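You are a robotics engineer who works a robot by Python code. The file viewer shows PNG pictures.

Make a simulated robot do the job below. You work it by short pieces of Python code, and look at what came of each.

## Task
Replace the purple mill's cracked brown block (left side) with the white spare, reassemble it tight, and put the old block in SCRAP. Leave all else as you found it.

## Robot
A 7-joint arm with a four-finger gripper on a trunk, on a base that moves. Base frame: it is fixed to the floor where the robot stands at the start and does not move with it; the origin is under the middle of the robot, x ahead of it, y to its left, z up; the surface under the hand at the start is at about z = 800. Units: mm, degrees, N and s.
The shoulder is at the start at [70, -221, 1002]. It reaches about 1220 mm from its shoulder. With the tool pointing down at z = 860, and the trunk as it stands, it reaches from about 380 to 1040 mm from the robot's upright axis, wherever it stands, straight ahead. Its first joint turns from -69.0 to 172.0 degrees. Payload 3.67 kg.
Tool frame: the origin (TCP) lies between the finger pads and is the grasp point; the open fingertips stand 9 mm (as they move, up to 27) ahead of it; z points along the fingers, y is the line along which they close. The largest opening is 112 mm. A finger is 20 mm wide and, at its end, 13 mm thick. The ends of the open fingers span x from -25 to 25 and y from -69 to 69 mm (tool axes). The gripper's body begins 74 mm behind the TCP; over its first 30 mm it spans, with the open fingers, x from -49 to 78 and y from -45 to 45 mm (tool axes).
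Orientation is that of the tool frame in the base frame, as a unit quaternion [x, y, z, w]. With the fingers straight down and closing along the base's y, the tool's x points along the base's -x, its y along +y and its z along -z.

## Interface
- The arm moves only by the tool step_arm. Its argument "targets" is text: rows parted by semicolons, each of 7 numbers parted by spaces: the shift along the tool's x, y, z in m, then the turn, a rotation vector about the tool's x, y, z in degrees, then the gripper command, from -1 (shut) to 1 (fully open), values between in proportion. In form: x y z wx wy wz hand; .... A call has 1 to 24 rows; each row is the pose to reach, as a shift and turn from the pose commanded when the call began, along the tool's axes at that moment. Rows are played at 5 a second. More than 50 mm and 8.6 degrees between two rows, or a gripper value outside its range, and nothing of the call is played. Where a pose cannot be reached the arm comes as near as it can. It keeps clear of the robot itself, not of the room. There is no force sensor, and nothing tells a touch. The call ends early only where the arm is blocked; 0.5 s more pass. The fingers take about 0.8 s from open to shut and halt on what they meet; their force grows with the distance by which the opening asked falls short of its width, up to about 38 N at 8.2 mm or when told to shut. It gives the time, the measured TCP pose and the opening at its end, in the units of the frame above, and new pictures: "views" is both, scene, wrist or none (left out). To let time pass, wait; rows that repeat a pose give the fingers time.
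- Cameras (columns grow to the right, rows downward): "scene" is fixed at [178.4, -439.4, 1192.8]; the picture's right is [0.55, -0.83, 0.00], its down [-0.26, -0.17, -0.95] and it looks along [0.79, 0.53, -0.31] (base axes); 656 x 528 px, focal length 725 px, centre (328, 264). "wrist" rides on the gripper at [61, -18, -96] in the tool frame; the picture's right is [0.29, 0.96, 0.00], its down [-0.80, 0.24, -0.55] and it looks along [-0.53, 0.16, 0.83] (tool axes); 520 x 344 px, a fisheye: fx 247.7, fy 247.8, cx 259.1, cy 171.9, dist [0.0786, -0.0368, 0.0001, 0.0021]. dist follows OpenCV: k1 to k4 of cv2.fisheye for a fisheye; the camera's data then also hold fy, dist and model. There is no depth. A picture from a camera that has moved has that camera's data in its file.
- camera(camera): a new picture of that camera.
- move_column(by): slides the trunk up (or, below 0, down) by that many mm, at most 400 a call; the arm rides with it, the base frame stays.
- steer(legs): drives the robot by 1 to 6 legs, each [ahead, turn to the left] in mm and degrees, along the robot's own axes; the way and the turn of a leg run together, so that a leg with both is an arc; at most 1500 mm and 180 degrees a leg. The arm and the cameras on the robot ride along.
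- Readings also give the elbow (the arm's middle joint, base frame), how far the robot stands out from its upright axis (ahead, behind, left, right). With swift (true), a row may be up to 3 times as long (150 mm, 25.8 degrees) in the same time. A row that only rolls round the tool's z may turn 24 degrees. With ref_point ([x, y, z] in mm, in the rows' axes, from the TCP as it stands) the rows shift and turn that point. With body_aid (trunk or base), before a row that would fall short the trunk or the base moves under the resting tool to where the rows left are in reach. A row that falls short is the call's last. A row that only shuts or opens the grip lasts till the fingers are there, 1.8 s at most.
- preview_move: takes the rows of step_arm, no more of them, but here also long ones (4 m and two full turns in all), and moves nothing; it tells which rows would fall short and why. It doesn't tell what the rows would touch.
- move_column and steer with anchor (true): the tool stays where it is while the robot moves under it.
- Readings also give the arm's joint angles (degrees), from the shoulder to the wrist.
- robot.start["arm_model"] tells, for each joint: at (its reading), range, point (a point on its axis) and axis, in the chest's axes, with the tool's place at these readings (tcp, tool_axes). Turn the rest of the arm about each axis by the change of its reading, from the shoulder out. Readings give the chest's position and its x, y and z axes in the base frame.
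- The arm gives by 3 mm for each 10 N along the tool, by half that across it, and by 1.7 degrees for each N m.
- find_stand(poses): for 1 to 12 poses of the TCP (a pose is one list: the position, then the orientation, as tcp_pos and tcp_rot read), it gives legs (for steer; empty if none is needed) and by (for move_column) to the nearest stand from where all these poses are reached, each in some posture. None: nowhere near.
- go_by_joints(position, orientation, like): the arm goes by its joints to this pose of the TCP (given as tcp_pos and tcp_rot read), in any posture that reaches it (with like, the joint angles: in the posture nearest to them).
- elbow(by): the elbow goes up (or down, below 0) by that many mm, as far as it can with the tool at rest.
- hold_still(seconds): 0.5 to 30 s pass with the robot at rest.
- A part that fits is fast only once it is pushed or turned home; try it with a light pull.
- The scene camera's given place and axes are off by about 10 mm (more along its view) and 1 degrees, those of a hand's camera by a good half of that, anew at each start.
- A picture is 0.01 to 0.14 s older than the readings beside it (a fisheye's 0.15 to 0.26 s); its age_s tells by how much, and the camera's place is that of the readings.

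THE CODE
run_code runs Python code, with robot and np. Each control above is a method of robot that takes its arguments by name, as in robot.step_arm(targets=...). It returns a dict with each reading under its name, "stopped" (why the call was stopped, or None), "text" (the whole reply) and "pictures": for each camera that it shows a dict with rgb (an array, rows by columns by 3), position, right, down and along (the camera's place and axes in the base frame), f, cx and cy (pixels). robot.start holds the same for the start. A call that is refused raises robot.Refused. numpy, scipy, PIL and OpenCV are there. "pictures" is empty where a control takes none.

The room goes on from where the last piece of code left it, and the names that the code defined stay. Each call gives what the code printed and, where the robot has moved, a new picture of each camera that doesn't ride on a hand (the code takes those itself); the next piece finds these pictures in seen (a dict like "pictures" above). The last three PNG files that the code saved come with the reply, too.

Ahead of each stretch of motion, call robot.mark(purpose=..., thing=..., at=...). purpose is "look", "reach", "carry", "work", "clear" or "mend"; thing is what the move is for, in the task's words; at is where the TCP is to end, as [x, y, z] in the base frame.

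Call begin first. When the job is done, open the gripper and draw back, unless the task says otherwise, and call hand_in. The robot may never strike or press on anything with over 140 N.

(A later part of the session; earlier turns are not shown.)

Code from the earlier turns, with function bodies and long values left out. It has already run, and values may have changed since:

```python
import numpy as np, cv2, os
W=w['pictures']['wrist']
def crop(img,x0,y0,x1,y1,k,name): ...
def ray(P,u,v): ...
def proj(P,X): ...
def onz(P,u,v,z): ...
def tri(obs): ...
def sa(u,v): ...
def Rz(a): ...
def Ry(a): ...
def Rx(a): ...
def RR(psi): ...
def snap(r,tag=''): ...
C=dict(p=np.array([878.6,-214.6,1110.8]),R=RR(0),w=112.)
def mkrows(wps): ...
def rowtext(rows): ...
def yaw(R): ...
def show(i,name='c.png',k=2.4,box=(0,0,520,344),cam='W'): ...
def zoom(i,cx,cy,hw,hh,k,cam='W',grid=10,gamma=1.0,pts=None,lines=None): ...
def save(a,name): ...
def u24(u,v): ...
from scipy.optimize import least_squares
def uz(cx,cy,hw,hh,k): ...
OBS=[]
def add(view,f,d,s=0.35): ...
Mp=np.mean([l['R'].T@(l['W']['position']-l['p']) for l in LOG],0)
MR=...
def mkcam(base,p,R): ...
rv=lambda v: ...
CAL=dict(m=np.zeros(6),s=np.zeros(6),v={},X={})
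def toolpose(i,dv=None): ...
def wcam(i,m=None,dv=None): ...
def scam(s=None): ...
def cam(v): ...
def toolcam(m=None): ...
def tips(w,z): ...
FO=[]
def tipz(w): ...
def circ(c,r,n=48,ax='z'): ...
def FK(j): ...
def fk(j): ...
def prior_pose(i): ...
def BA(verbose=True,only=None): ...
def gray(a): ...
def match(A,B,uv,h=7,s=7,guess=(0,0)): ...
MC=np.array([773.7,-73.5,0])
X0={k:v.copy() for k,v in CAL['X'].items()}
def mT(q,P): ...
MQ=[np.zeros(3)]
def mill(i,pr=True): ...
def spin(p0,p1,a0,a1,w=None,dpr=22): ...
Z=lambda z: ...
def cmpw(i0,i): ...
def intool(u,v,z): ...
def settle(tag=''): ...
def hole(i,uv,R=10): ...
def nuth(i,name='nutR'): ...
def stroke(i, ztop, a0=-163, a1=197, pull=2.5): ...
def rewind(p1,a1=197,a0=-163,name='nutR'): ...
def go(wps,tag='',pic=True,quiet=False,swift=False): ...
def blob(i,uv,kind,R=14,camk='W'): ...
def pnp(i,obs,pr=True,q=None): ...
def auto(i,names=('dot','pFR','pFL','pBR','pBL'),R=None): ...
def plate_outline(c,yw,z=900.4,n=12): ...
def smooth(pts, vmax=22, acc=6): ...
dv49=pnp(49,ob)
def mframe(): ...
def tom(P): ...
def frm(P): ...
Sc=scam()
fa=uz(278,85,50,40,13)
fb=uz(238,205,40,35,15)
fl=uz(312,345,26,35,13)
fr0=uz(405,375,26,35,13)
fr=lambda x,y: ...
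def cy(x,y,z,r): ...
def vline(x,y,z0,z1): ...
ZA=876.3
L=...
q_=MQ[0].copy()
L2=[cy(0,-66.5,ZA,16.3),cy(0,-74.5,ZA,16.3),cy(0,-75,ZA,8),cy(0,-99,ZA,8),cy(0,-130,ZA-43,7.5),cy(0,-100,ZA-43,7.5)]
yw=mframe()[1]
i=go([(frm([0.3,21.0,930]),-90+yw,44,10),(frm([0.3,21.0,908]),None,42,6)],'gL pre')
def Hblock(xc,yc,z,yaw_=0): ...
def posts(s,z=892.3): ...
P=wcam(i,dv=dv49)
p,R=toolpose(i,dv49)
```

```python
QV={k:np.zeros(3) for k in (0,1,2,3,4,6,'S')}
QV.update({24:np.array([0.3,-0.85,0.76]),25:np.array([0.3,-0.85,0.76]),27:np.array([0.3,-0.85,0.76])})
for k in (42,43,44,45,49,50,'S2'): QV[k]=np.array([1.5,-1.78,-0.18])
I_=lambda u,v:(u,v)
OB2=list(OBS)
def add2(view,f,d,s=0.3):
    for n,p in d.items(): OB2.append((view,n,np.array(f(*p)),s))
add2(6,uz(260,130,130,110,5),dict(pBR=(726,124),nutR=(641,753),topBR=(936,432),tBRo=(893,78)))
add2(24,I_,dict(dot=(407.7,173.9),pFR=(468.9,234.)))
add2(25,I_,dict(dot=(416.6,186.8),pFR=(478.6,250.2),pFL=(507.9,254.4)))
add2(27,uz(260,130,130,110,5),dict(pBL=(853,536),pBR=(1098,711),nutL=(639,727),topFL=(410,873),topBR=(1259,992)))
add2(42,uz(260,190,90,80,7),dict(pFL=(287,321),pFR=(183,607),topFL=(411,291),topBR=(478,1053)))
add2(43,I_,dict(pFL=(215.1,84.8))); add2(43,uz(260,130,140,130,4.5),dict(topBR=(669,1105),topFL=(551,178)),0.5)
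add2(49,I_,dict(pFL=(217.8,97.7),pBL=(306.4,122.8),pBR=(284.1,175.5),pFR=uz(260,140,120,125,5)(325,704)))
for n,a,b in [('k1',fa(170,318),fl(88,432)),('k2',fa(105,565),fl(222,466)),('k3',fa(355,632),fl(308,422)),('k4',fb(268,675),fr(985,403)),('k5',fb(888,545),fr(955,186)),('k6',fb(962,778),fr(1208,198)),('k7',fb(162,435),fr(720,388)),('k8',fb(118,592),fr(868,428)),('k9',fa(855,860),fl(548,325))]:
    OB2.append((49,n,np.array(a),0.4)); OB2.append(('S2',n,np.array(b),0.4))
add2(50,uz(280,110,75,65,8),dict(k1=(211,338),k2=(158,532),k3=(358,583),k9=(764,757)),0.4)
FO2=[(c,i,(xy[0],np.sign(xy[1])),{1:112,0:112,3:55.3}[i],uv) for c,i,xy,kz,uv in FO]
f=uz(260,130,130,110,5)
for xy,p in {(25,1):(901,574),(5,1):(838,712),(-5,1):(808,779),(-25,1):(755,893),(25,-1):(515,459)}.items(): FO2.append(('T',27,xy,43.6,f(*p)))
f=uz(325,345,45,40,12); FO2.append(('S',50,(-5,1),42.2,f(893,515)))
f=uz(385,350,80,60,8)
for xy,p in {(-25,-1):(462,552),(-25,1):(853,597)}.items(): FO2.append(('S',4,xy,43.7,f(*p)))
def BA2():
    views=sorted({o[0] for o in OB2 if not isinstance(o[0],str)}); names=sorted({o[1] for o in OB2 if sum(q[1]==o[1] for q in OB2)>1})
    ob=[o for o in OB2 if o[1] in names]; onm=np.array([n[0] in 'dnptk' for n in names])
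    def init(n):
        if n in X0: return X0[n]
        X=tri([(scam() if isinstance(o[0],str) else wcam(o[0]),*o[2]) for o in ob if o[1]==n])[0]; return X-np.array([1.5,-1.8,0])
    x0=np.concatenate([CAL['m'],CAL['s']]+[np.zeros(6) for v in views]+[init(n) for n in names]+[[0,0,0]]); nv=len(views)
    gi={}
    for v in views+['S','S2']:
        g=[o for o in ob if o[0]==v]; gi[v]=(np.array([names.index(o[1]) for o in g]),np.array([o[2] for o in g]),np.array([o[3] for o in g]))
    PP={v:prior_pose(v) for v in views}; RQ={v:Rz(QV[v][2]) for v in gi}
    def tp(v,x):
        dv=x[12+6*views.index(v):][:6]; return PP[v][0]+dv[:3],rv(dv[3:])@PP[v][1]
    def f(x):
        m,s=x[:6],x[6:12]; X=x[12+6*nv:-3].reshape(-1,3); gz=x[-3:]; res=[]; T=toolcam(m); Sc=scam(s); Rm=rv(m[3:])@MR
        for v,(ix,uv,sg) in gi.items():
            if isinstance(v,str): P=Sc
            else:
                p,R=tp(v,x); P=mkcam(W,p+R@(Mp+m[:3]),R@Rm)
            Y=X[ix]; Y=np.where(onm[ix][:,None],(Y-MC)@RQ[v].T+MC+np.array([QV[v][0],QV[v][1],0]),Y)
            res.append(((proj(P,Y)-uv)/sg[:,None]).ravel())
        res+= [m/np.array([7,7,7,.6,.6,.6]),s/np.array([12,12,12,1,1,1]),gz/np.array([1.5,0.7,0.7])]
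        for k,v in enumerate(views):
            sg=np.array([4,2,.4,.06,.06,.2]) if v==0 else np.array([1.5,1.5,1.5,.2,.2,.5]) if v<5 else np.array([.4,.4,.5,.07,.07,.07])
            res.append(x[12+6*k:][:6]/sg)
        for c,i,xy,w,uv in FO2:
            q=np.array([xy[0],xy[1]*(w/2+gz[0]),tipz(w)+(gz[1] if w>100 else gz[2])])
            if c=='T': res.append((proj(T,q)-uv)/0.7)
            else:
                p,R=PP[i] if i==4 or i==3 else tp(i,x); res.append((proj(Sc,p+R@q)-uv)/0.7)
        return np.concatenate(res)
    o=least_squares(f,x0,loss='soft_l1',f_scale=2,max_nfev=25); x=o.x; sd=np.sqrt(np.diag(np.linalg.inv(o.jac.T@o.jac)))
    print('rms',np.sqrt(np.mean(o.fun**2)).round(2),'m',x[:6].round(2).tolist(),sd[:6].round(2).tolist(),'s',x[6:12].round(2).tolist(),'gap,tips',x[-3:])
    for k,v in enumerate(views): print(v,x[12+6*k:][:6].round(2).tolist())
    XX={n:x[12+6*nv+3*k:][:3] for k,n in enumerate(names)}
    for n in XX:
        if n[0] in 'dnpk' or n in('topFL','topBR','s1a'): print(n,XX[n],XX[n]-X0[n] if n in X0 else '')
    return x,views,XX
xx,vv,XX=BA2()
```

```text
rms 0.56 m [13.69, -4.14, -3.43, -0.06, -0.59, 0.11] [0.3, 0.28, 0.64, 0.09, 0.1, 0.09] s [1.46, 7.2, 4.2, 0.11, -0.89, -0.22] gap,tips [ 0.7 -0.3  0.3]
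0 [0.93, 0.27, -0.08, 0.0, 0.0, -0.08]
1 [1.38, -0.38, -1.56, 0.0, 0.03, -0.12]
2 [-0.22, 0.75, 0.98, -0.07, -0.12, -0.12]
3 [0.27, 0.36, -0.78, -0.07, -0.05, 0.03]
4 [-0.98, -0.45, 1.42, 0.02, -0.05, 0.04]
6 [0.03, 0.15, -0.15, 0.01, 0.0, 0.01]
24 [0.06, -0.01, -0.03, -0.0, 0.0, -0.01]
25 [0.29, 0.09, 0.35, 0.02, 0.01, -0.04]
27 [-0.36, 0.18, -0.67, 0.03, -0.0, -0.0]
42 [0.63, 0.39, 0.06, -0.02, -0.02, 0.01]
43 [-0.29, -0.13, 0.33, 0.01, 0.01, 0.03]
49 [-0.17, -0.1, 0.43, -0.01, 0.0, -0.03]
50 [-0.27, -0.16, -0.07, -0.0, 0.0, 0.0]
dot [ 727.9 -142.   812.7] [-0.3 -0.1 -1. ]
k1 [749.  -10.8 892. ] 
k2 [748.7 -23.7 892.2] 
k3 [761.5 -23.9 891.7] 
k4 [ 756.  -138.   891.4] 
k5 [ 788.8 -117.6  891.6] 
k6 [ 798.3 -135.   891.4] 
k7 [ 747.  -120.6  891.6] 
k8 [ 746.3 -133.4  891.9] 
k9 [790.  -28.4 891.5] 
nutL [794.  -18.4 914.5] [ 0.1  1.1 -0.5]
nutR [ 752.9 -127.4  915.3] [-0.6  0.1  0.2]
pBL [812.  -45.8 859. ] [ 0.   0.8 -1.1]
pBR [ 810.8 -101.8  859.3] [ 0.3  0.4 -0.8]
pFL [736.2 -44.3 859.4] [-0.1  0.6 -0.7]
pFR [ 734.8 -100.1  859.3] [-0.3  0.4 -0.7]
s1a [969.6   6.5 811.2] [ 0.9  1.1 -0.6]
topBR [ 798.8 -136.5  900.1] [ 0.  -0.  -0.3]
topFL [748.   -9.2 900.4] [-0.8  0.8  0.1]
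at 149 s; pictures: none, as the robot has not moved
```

```python
CAL['m']=xx[:6].copy(); CAL['s']=xx[6:12].copy(); CAL['v']={v:xx[12+6*k:][:6].copy() for k,v in enumerate(vv)}
X0={k:v.copy() for k,v in XX.items()}
FE=[X0['dot'],X0['pFR'],X0['pFL'],X0['tFRo'],X0['tFLo'],onz(scam(),257,420,811),onz(scam(),391.5,473,807),onz(scam(),354,442,812),onz(scam(),308.5,426,812),onz(scam(),388,443,812)]
def mframe():
    q=MQ[0]; c=mT(q,np.array([773.55,-72.95,0])); return c,-1.27+q[2]
ZP=891.8; ZG=891.4; ZA=875.6; ZT=859.2
def posts(s,z=ZP):
    return [frm([[sx*12.8,s*48.4,z],[sx*25.7,s*48.4,z],[sx*25.7,s*61.4,z],[sx*12.8,s*61.4,z],[sx*12.8,s*48.4,z]]) for sx in (-1,1)]
mill(50); print(mframe()); i=50
P=wcam(i); p,R=toolpose(i); print('tool in mill',tom(p),'yaw',yaw(R)-mframe()[1])
save(zoom(i,280,110,75,65,8,gamma=0.75,lines=[proj(P,l) for l in posts(1)+[frm(Hblock(0,54.8,ZG))]],pts=proj(toolcam(),tips(43.4,26.9))),'a.png')
print('gripped nut centre in tool',intool(*hole(24,(258,169)),17), 'plate edges', [intool(*uz(270,140,95,125,3.6)(x-684,y),16.9) for x,y in [(931,86),(1319,222),(1027,831)]])
```

```text
mill [1.46, -1.75, -0.13] n 10 rms 0.19
(array([775. , -74.7,   0. ]), np.float64(-1.3983247774980538))
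tool in mill [  0.8  20.4 908.1] yaw -89.72834437100582
gripped nut centre in tool [-1.8  0.1 17. ] plate edges [array([ 64.4, -26.7,  16.9]), array([63.9, 26.8, 16.9]), array([-62.2,  26.8,  16.9])]
at 149 s; pictures: a.png
```

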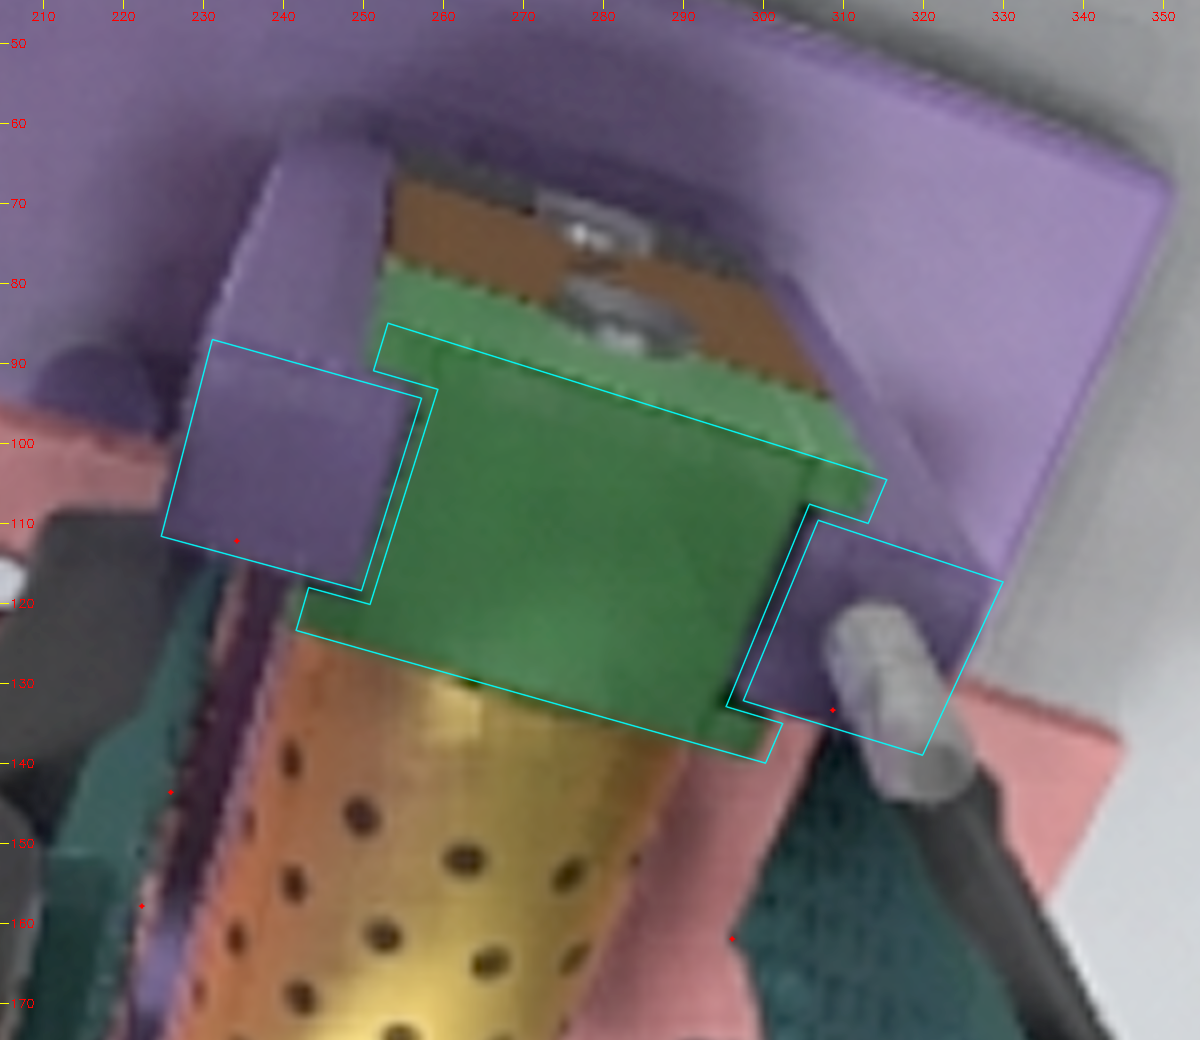

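```python
print([intool(*hole(k,(258,169)),17).round(1).tolist() for k in (6,9,16,17,19,22,23,39)])
def dm(dx,dy,dz=0): return Rz(mframe()[1])@np.array([dx,dy,dz])
i=go([(C['p']+dm(-0.8,2.1),-90+mframe()[1]-0.2,36,5),(None,None,31,5),(None,None,26.5,5)],'gL grip'); mill(i)
P=wcam(i); p,R=toolpose(i); print('tool in mill',tom(p),'yaw',yaw(R)-mframe()[1])
save(zoom(i,280,115,60,55,10,gamma=0.7,lines=[proj(P,l) for l in posts(1)]),'a.png')
save(zoom(i,325,345,45,40,12,'S',gamma=0.65),'b.png')
```

```text
[[-1.0, -0.5, 17.0], [-1.1, -0.3, 17.0], [-0.2, -0.1, 17.0], [-0.2, -0.1, 17.0], [-0.5, -0.0, 17.0], [-0.5, 0.0, 17.0], [-0.5, -0.0, 17.0], [-0.1, -0.1, 17.0]]
51 gL grip t 150.5 cmd [775.2 -52.2 908. ] yaw -91.6 fk [775.8 -52.9 907.6] e [ 0.6 -0.7 -0.4] er [-0.05, 0.05, -0.16] rd [0.9 1.3 0.5] w 32.0 j7 120.7 chz 1001.5 -450.0
mill [1.46, -1.77, -0.14] n 10 rms 0.18
tool in mill [  0.3  21.9 907.6] yaw -90.3513674357893
at 151 s; pictures: scene, a.png, b.png
```

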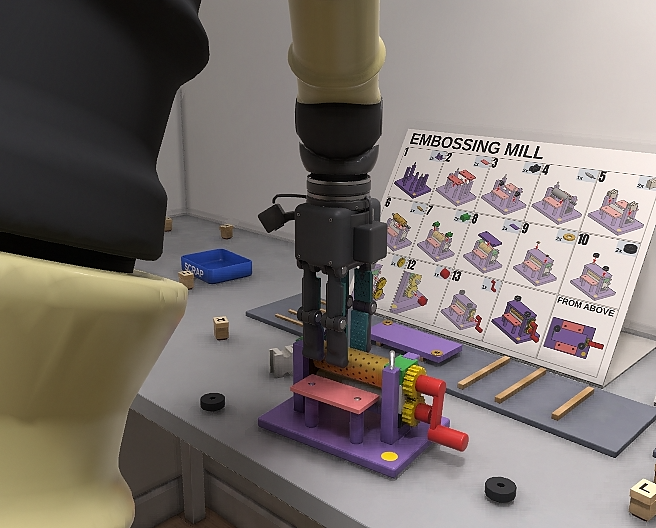

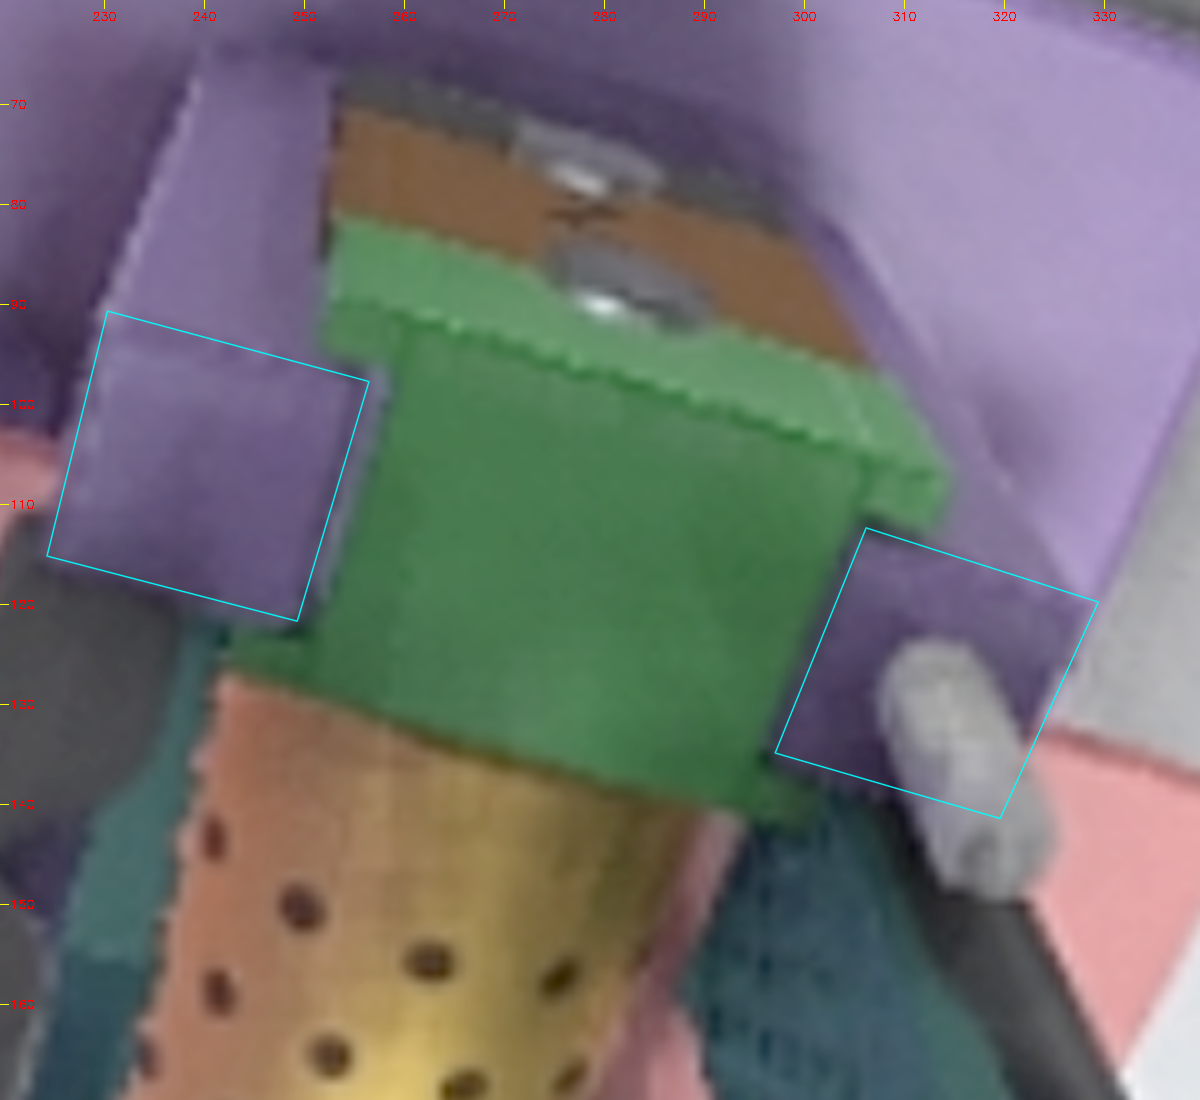

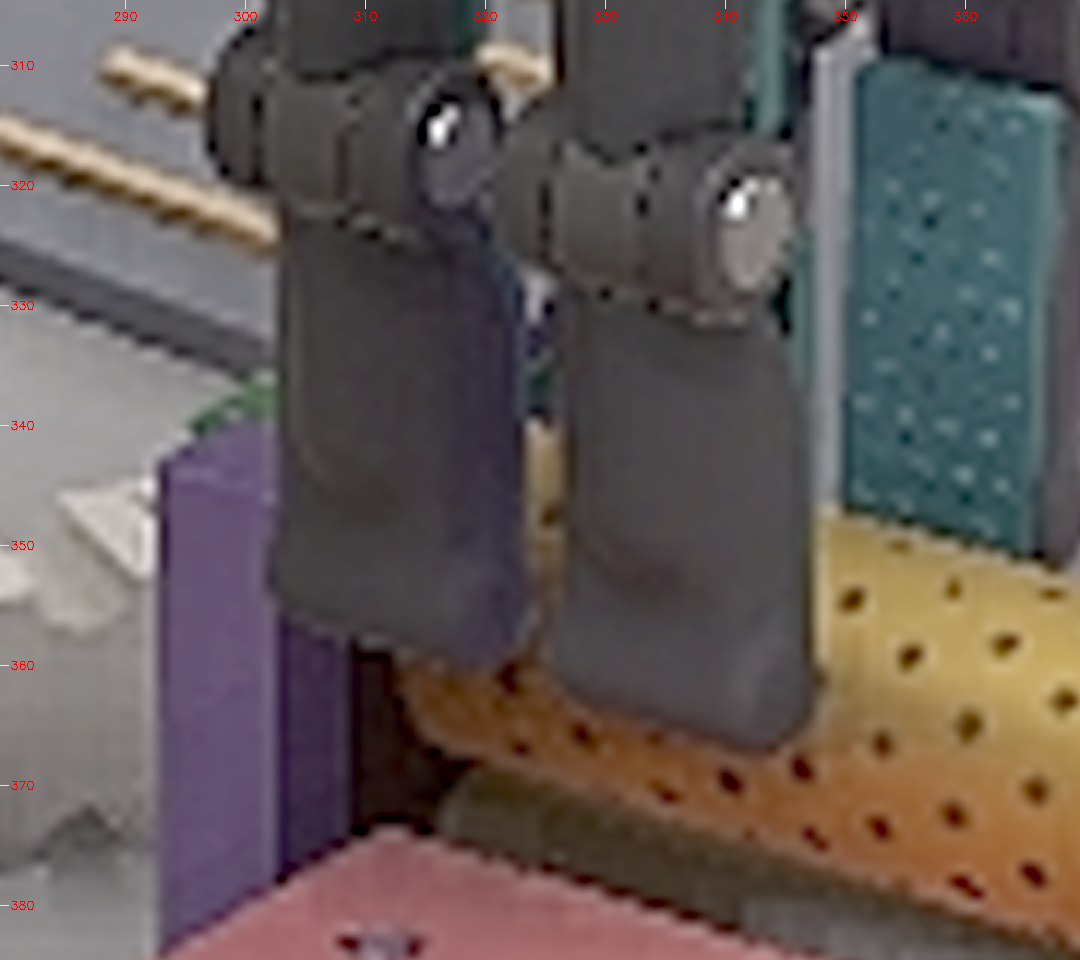

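```python
GL=dict(grip=i,cmd=C['p'].copy(),R=C['R'].copy())
robot.mark(purpose='carry',thing="the purple mill's left green block",at=list(C['p']+Z(24)))
i=go([(C['p']+Z(4),None,None,2),(C['p']+Z(24),None,None,4)],'gL up'); GL['up']=i; mill(i)
save(np.hstack([zoom(k,275,110,55,55,6,gamma=0.7) for k in (GL['grip'],i)]),'a.png')
save(zoom(i,325,335,55,45,10,'S',gamma=0.65),'b.png')
```

```text
52 gL up t 152.8 cmd [775.2 -52.2 932. ] yaw -91.6 fk [775.6 -52.9 932. ] e [ 0.4 -0.7 -0. ] er [-0.09, 0.03, -0.1] rd [1.1 0.5 0.1] w 32.0 j7 121.0 chz 1001.1 -450.0
mill [1.48, -1.75, -0.14] n 10 rms 0.19
at 153 s; pictures: scene, a.png, b.png
```

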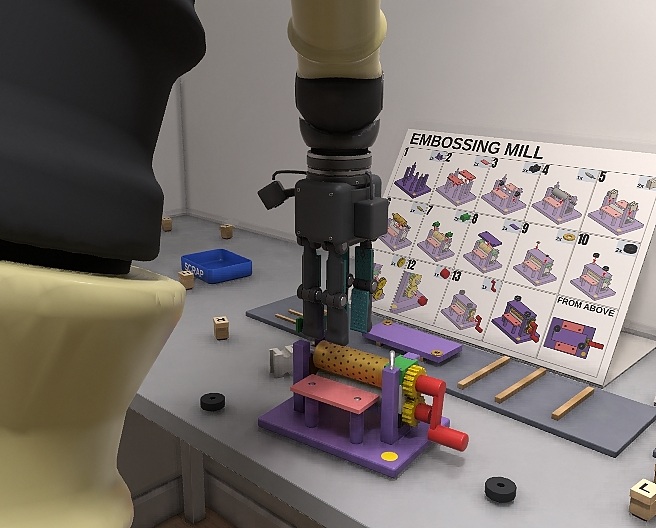

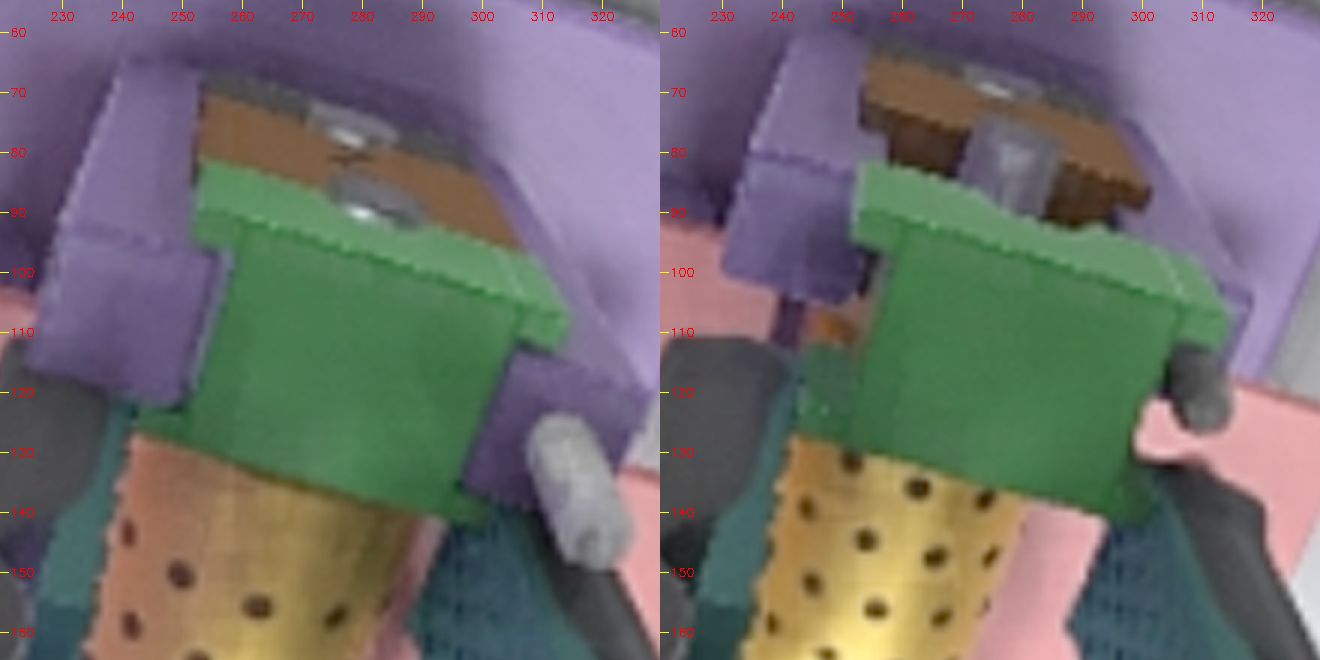

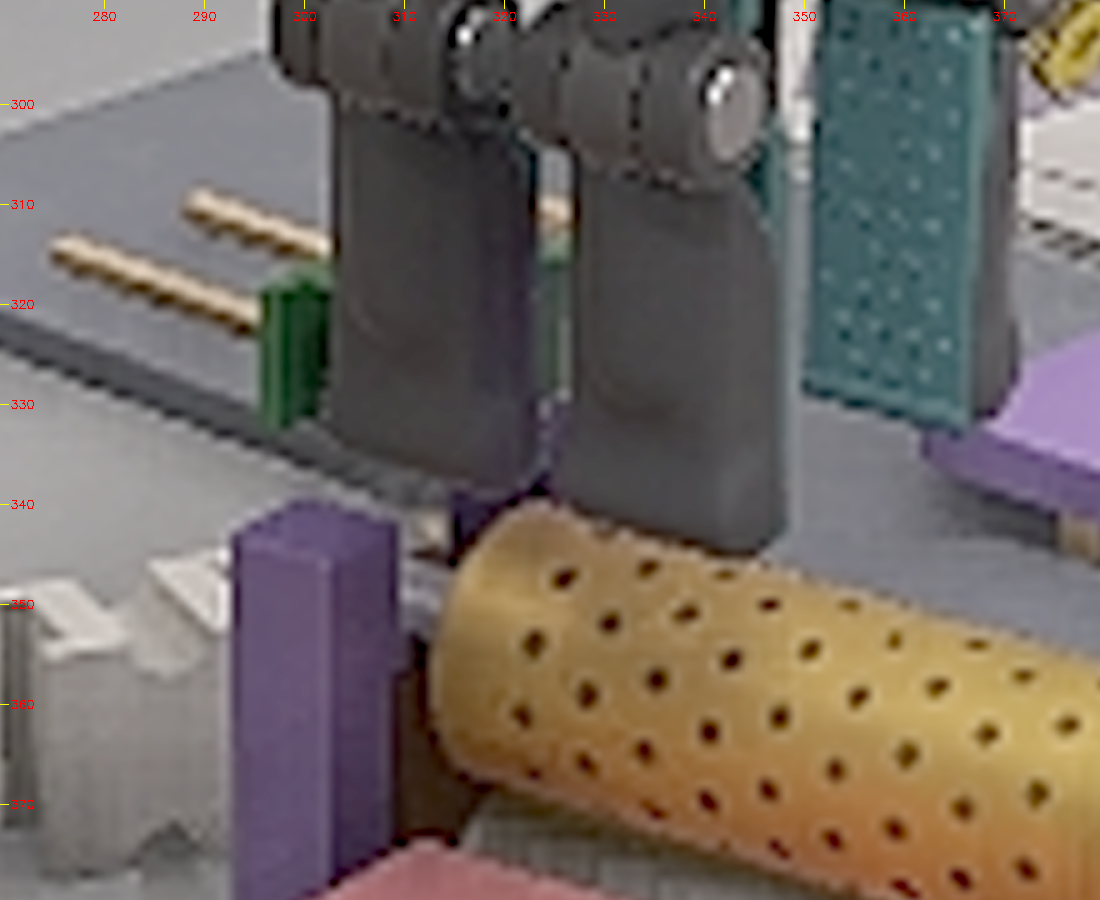

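```python
robot.mark(purpose='carry',thing="the purple mill's left green block",at=[762,125,832])
y_=yaw(C['R'])
i=go(smooth([([775.2,-52.2,962],y_),([768,60,960],y_),([762,125,910],y_),([762,125,838],y_)],vmax=30,acc=8)+[([762,125,832],None,None,2)],'gL down')
save(np.hstack([zoom(k,275,110,55,55,6,gamma=0.7) for k in (GL['up'],i)]),'a.png')
save(zoom(i,210,370,70,45,9,'S',gamma=0.65),'b.png'); show(i,'c.png',2)
```

```text
53 gL down t 156.8 cmd [762. 125. 832.] yaw -91.6 fk [763.1 124.5 833. ] e [ 1.1 -0.5  1. ] er [-0.12, -0.1, -0.08] rd [ 0.  -0.2  1.1] w 32.0 j7 133.1 chz 1001.2 -450.0
at 157 s; pictures: scene, a.png, b.png, c.png
```

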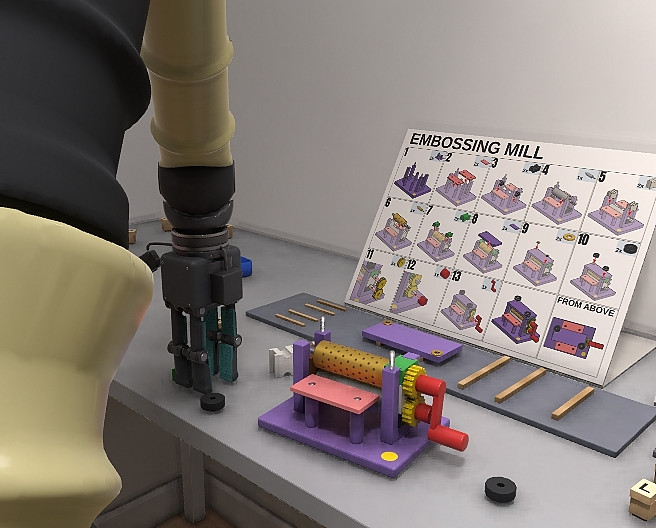

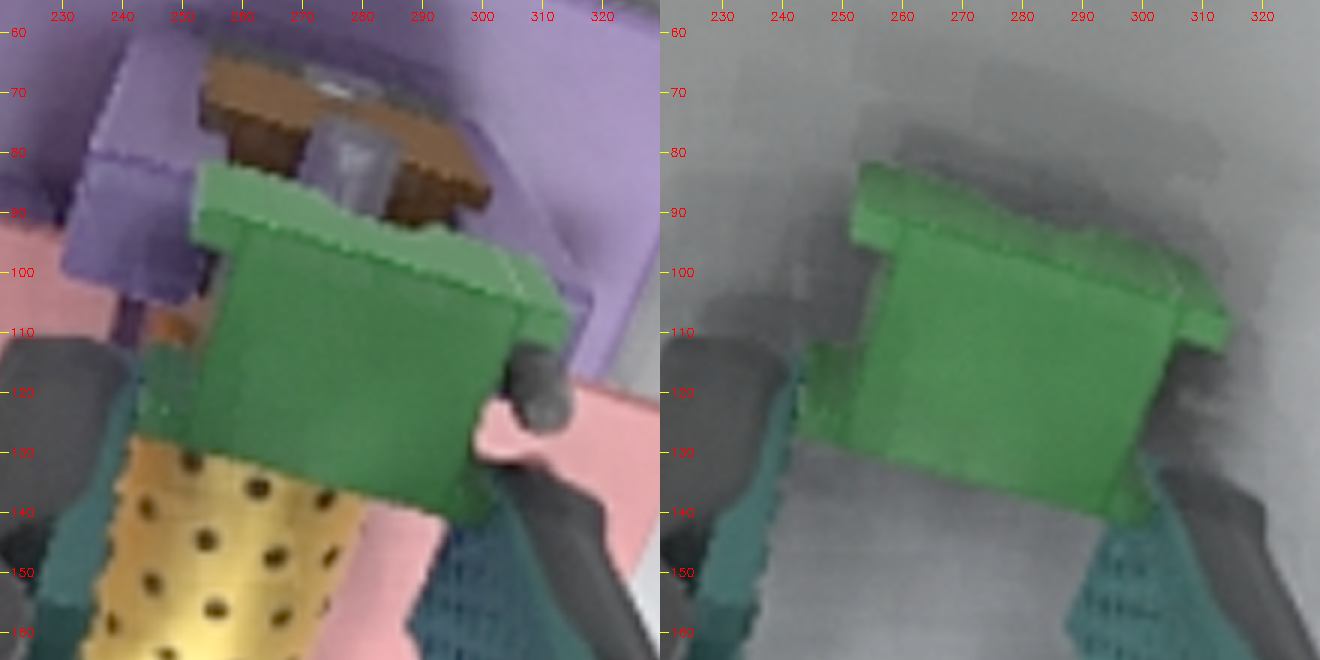

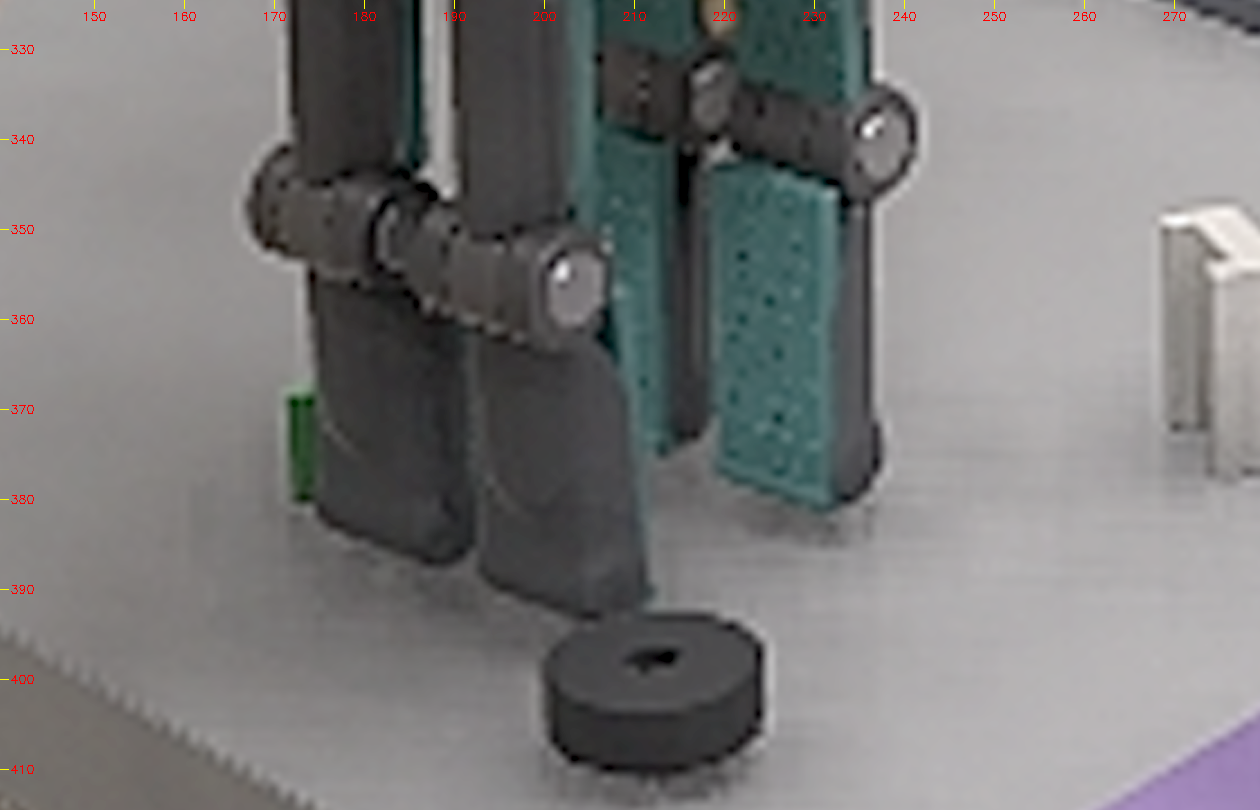

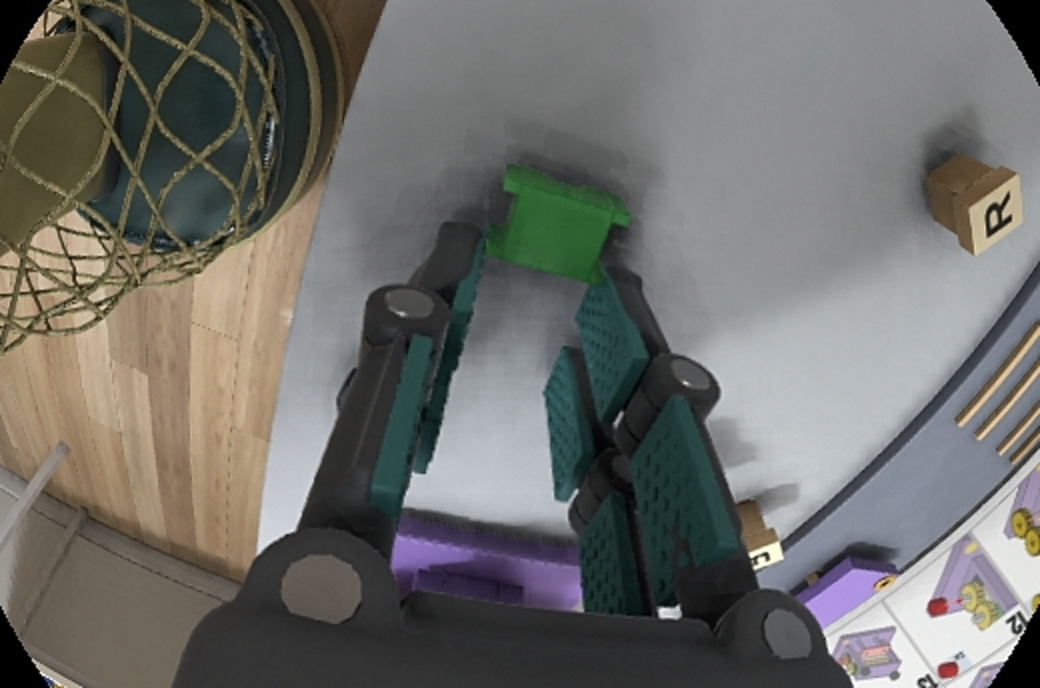

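```python
robot.mark(purpose='clear',thing="the purple mill's left green block",at=[762,125,870])
i=go([([762,125,830.8],None,None,2),(None,None,33,5),(None,None,42,5)],'gL left'); GL['rest']=i; GL['rest_cmd']=C['p'].copy()
A=zoom(i,275,110,55,55,6,gamma=0.7)
robot.mark(purpose='reach',thing="the purple mill's right green block",at=list(frm([0,-87.4,911.5])))
t=frm([-0.4,-89,0])
i=go(smooth([([762,125,900],y_),([766,70,965],y_),([t[0],t[1],965],y_),([t[0],t[1],925],y_)],vmax=35,acc=10)+[(t+Z(911.7),None,None,5)],'gR pre'); mill(i)
P=wcam(i); p,R=toolpose(i); print('tool in mill',tom(p),'yaw',yaw(R)-mframe()[1])
save(zoom(i,275,125,65,60,9,gamma=0.75,lines=[proj(P,l) for l in posts(-1)+[frm(Hblock(0,-54.8,ZG))]],pts=proj(toolcam(),tips(43.4,26.9))),'a.png')
save(zoom(i,410,365,45,40,12,'S',gamma=0.65),'b.png'); save(np.hstack([zoom(53,275,110,55,55,6,gamma=0.7),A]),'c.png')
```

```text
54 gL left t 158.1 cmd [762.  125.  830.8] yaw -91.6 fk [762.6 125.5 830.9] e [0.6 0.5 0.1] er [-0.04, -0.06, -0.08] rd [0.6 0.3 0.1] w 42.2 j7 134.2 chz 1001.4 -450.0
55 gR pre t 162.6 cmd [ 772.4 -163.7  911.7] yaw -91.6 fk [ 773.7 -164.6  911.6] e [ 1.3 -0.9 -0.1] er [-0.09, 0.03, -0.05] rd [ 2.4 -0.2  1. ] w 42.2 j7 118.6 chz 1001.3 -450.0
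mill [1.41, -1.9, -0.24] n 7 rms 0.19
tool in mill [  1.1 -89.7 911.6] yaw -90.13987059223402
at 163 s; pictures: scene, a.png, b.png, c.png
```

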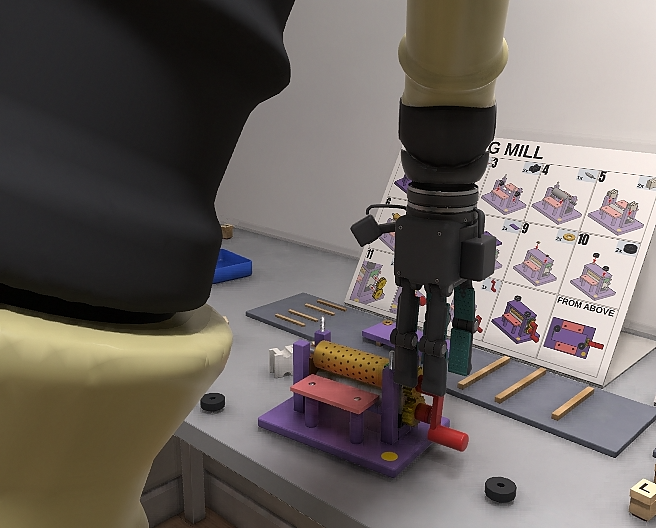

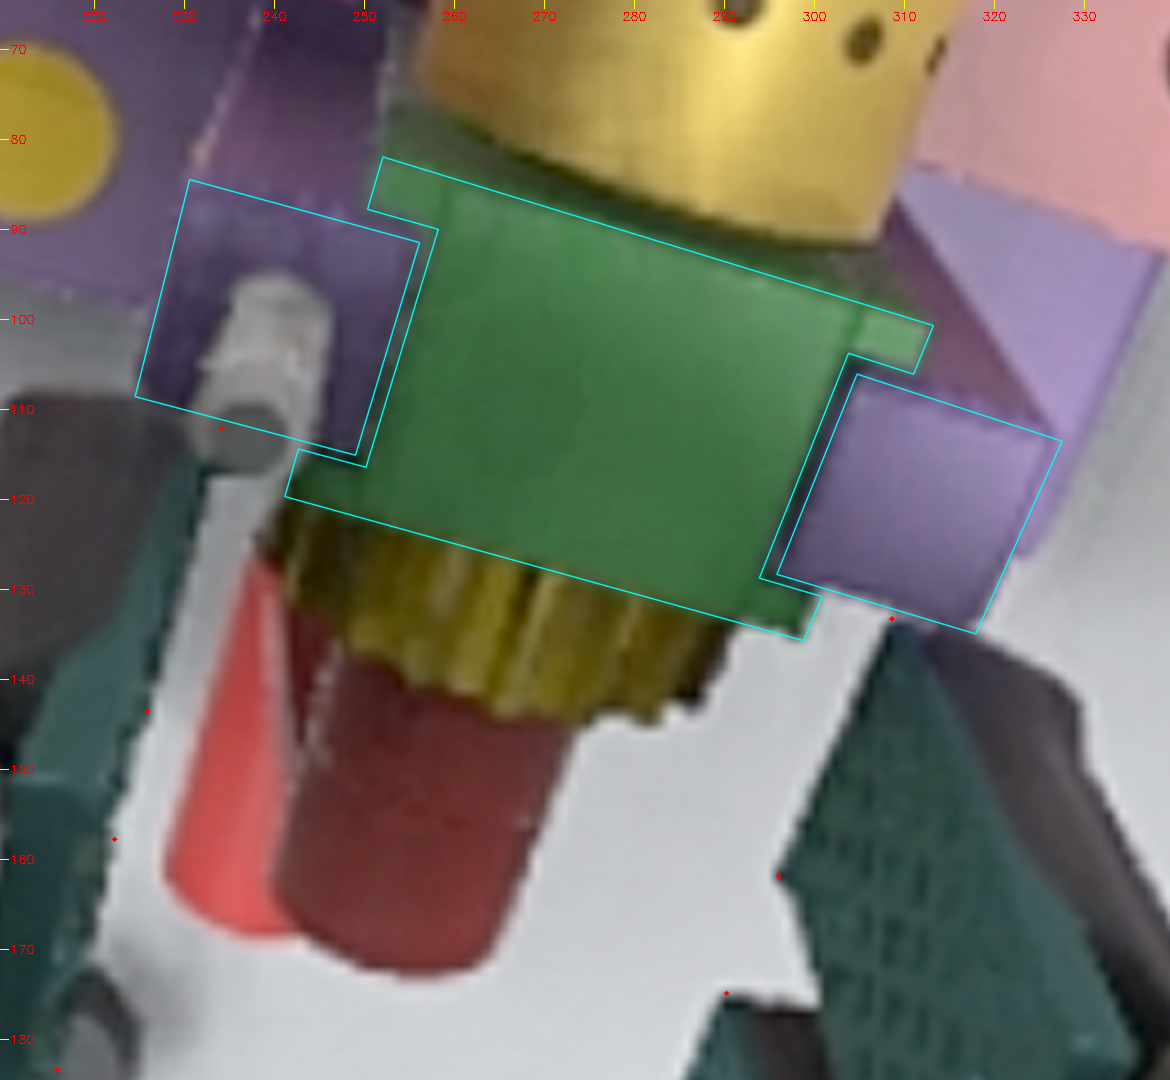

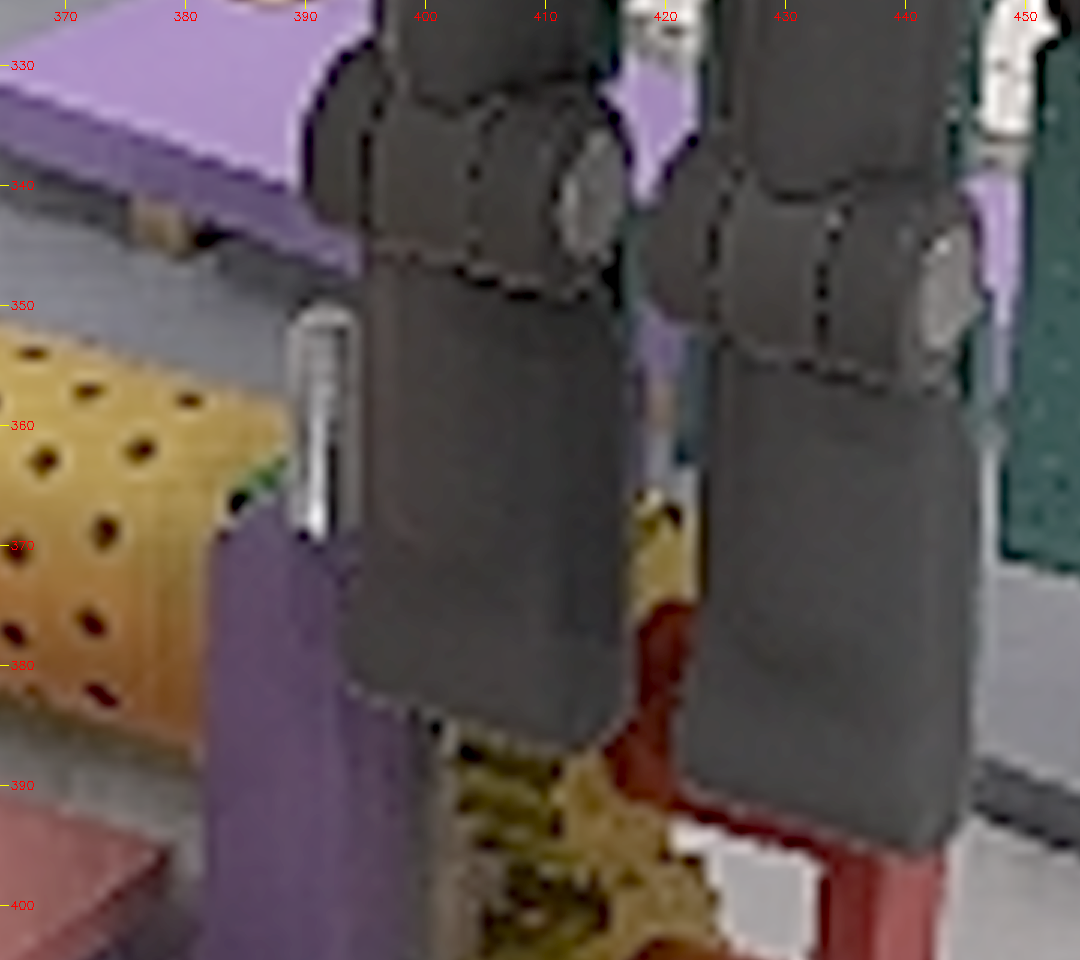

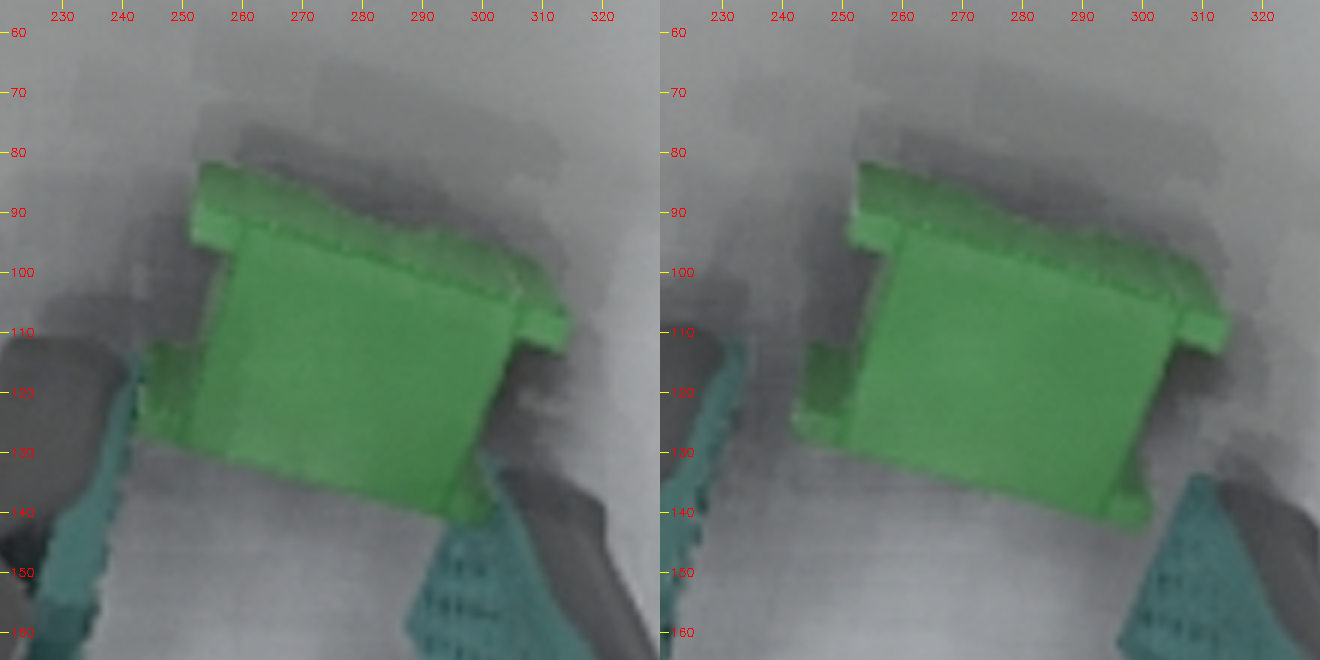

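```python
i=go([(C['p']+dm(-0.8,2.5),None,36,5),(None,None,31,5),(None,None,26.5,5)],'gR grip')
P=wcam(i); p,R=toolpose(i); print('tool in mill',tom(p),'yaw',yaw(R)-mframe()[1])
save(zoom(i,275,120,60,55,10,gamma=0.7,lines=[proj(P,l) for l in posts(-1)]),'a.png')
GR=dict(grip=i,cmd=C['p'].copy(),R=C['R'].copy())
if 31<C['last']['gripper_width']<32.8:
    robot.mark(purpose='carry',thing="the purple mill's right green block",at=list(C['p']+Z(24)))
    i=go([(C['p']+Z(4),None,None,2),(C['p']+Z(24),None,None,4)],'gR up'); GR['up']=i; mill(i)
    save(np.hstack([zoom(k,275,110,55,55,6,gamma=0.7) for k in (GR['grip'],i)]),'b.png')
    save(zoom(i,410,365,65,55,8,'S',gamma=0.65),'c.png')
```

```text
56 gR grip t 164.0 cmd [ 771.7 -161.1  911.7] yaw -91.6 fk [ 772.6 -161.8  913. ] e [ 0.9 -0.7  1.3] er [-0.2, -0.05, -0.09] rd [1.2 0.3 1.2] w 32.3 j7 118.8 chz 1001.3 -450.0
tool in mill [ -0.1 -87.  913. ] yaw -90.17530566933247
57 gR up t 166.4 cmd [ 771.7 -161.1  935.7] yaw -91.6 fk [ 773.1 -162.3  936.4] e [ 1.4 -1.2  0.7] er [-0.08, -0.04, -0.12] rd [2.1 0.2 0.9] w 32.3 j7 118.8 chz 1001.0 -450.0
mill [1.41, -1.98, -0.31] n 7 rms 0.26
at 166 s; pictures: scene, a.png, b.png, c.png
```

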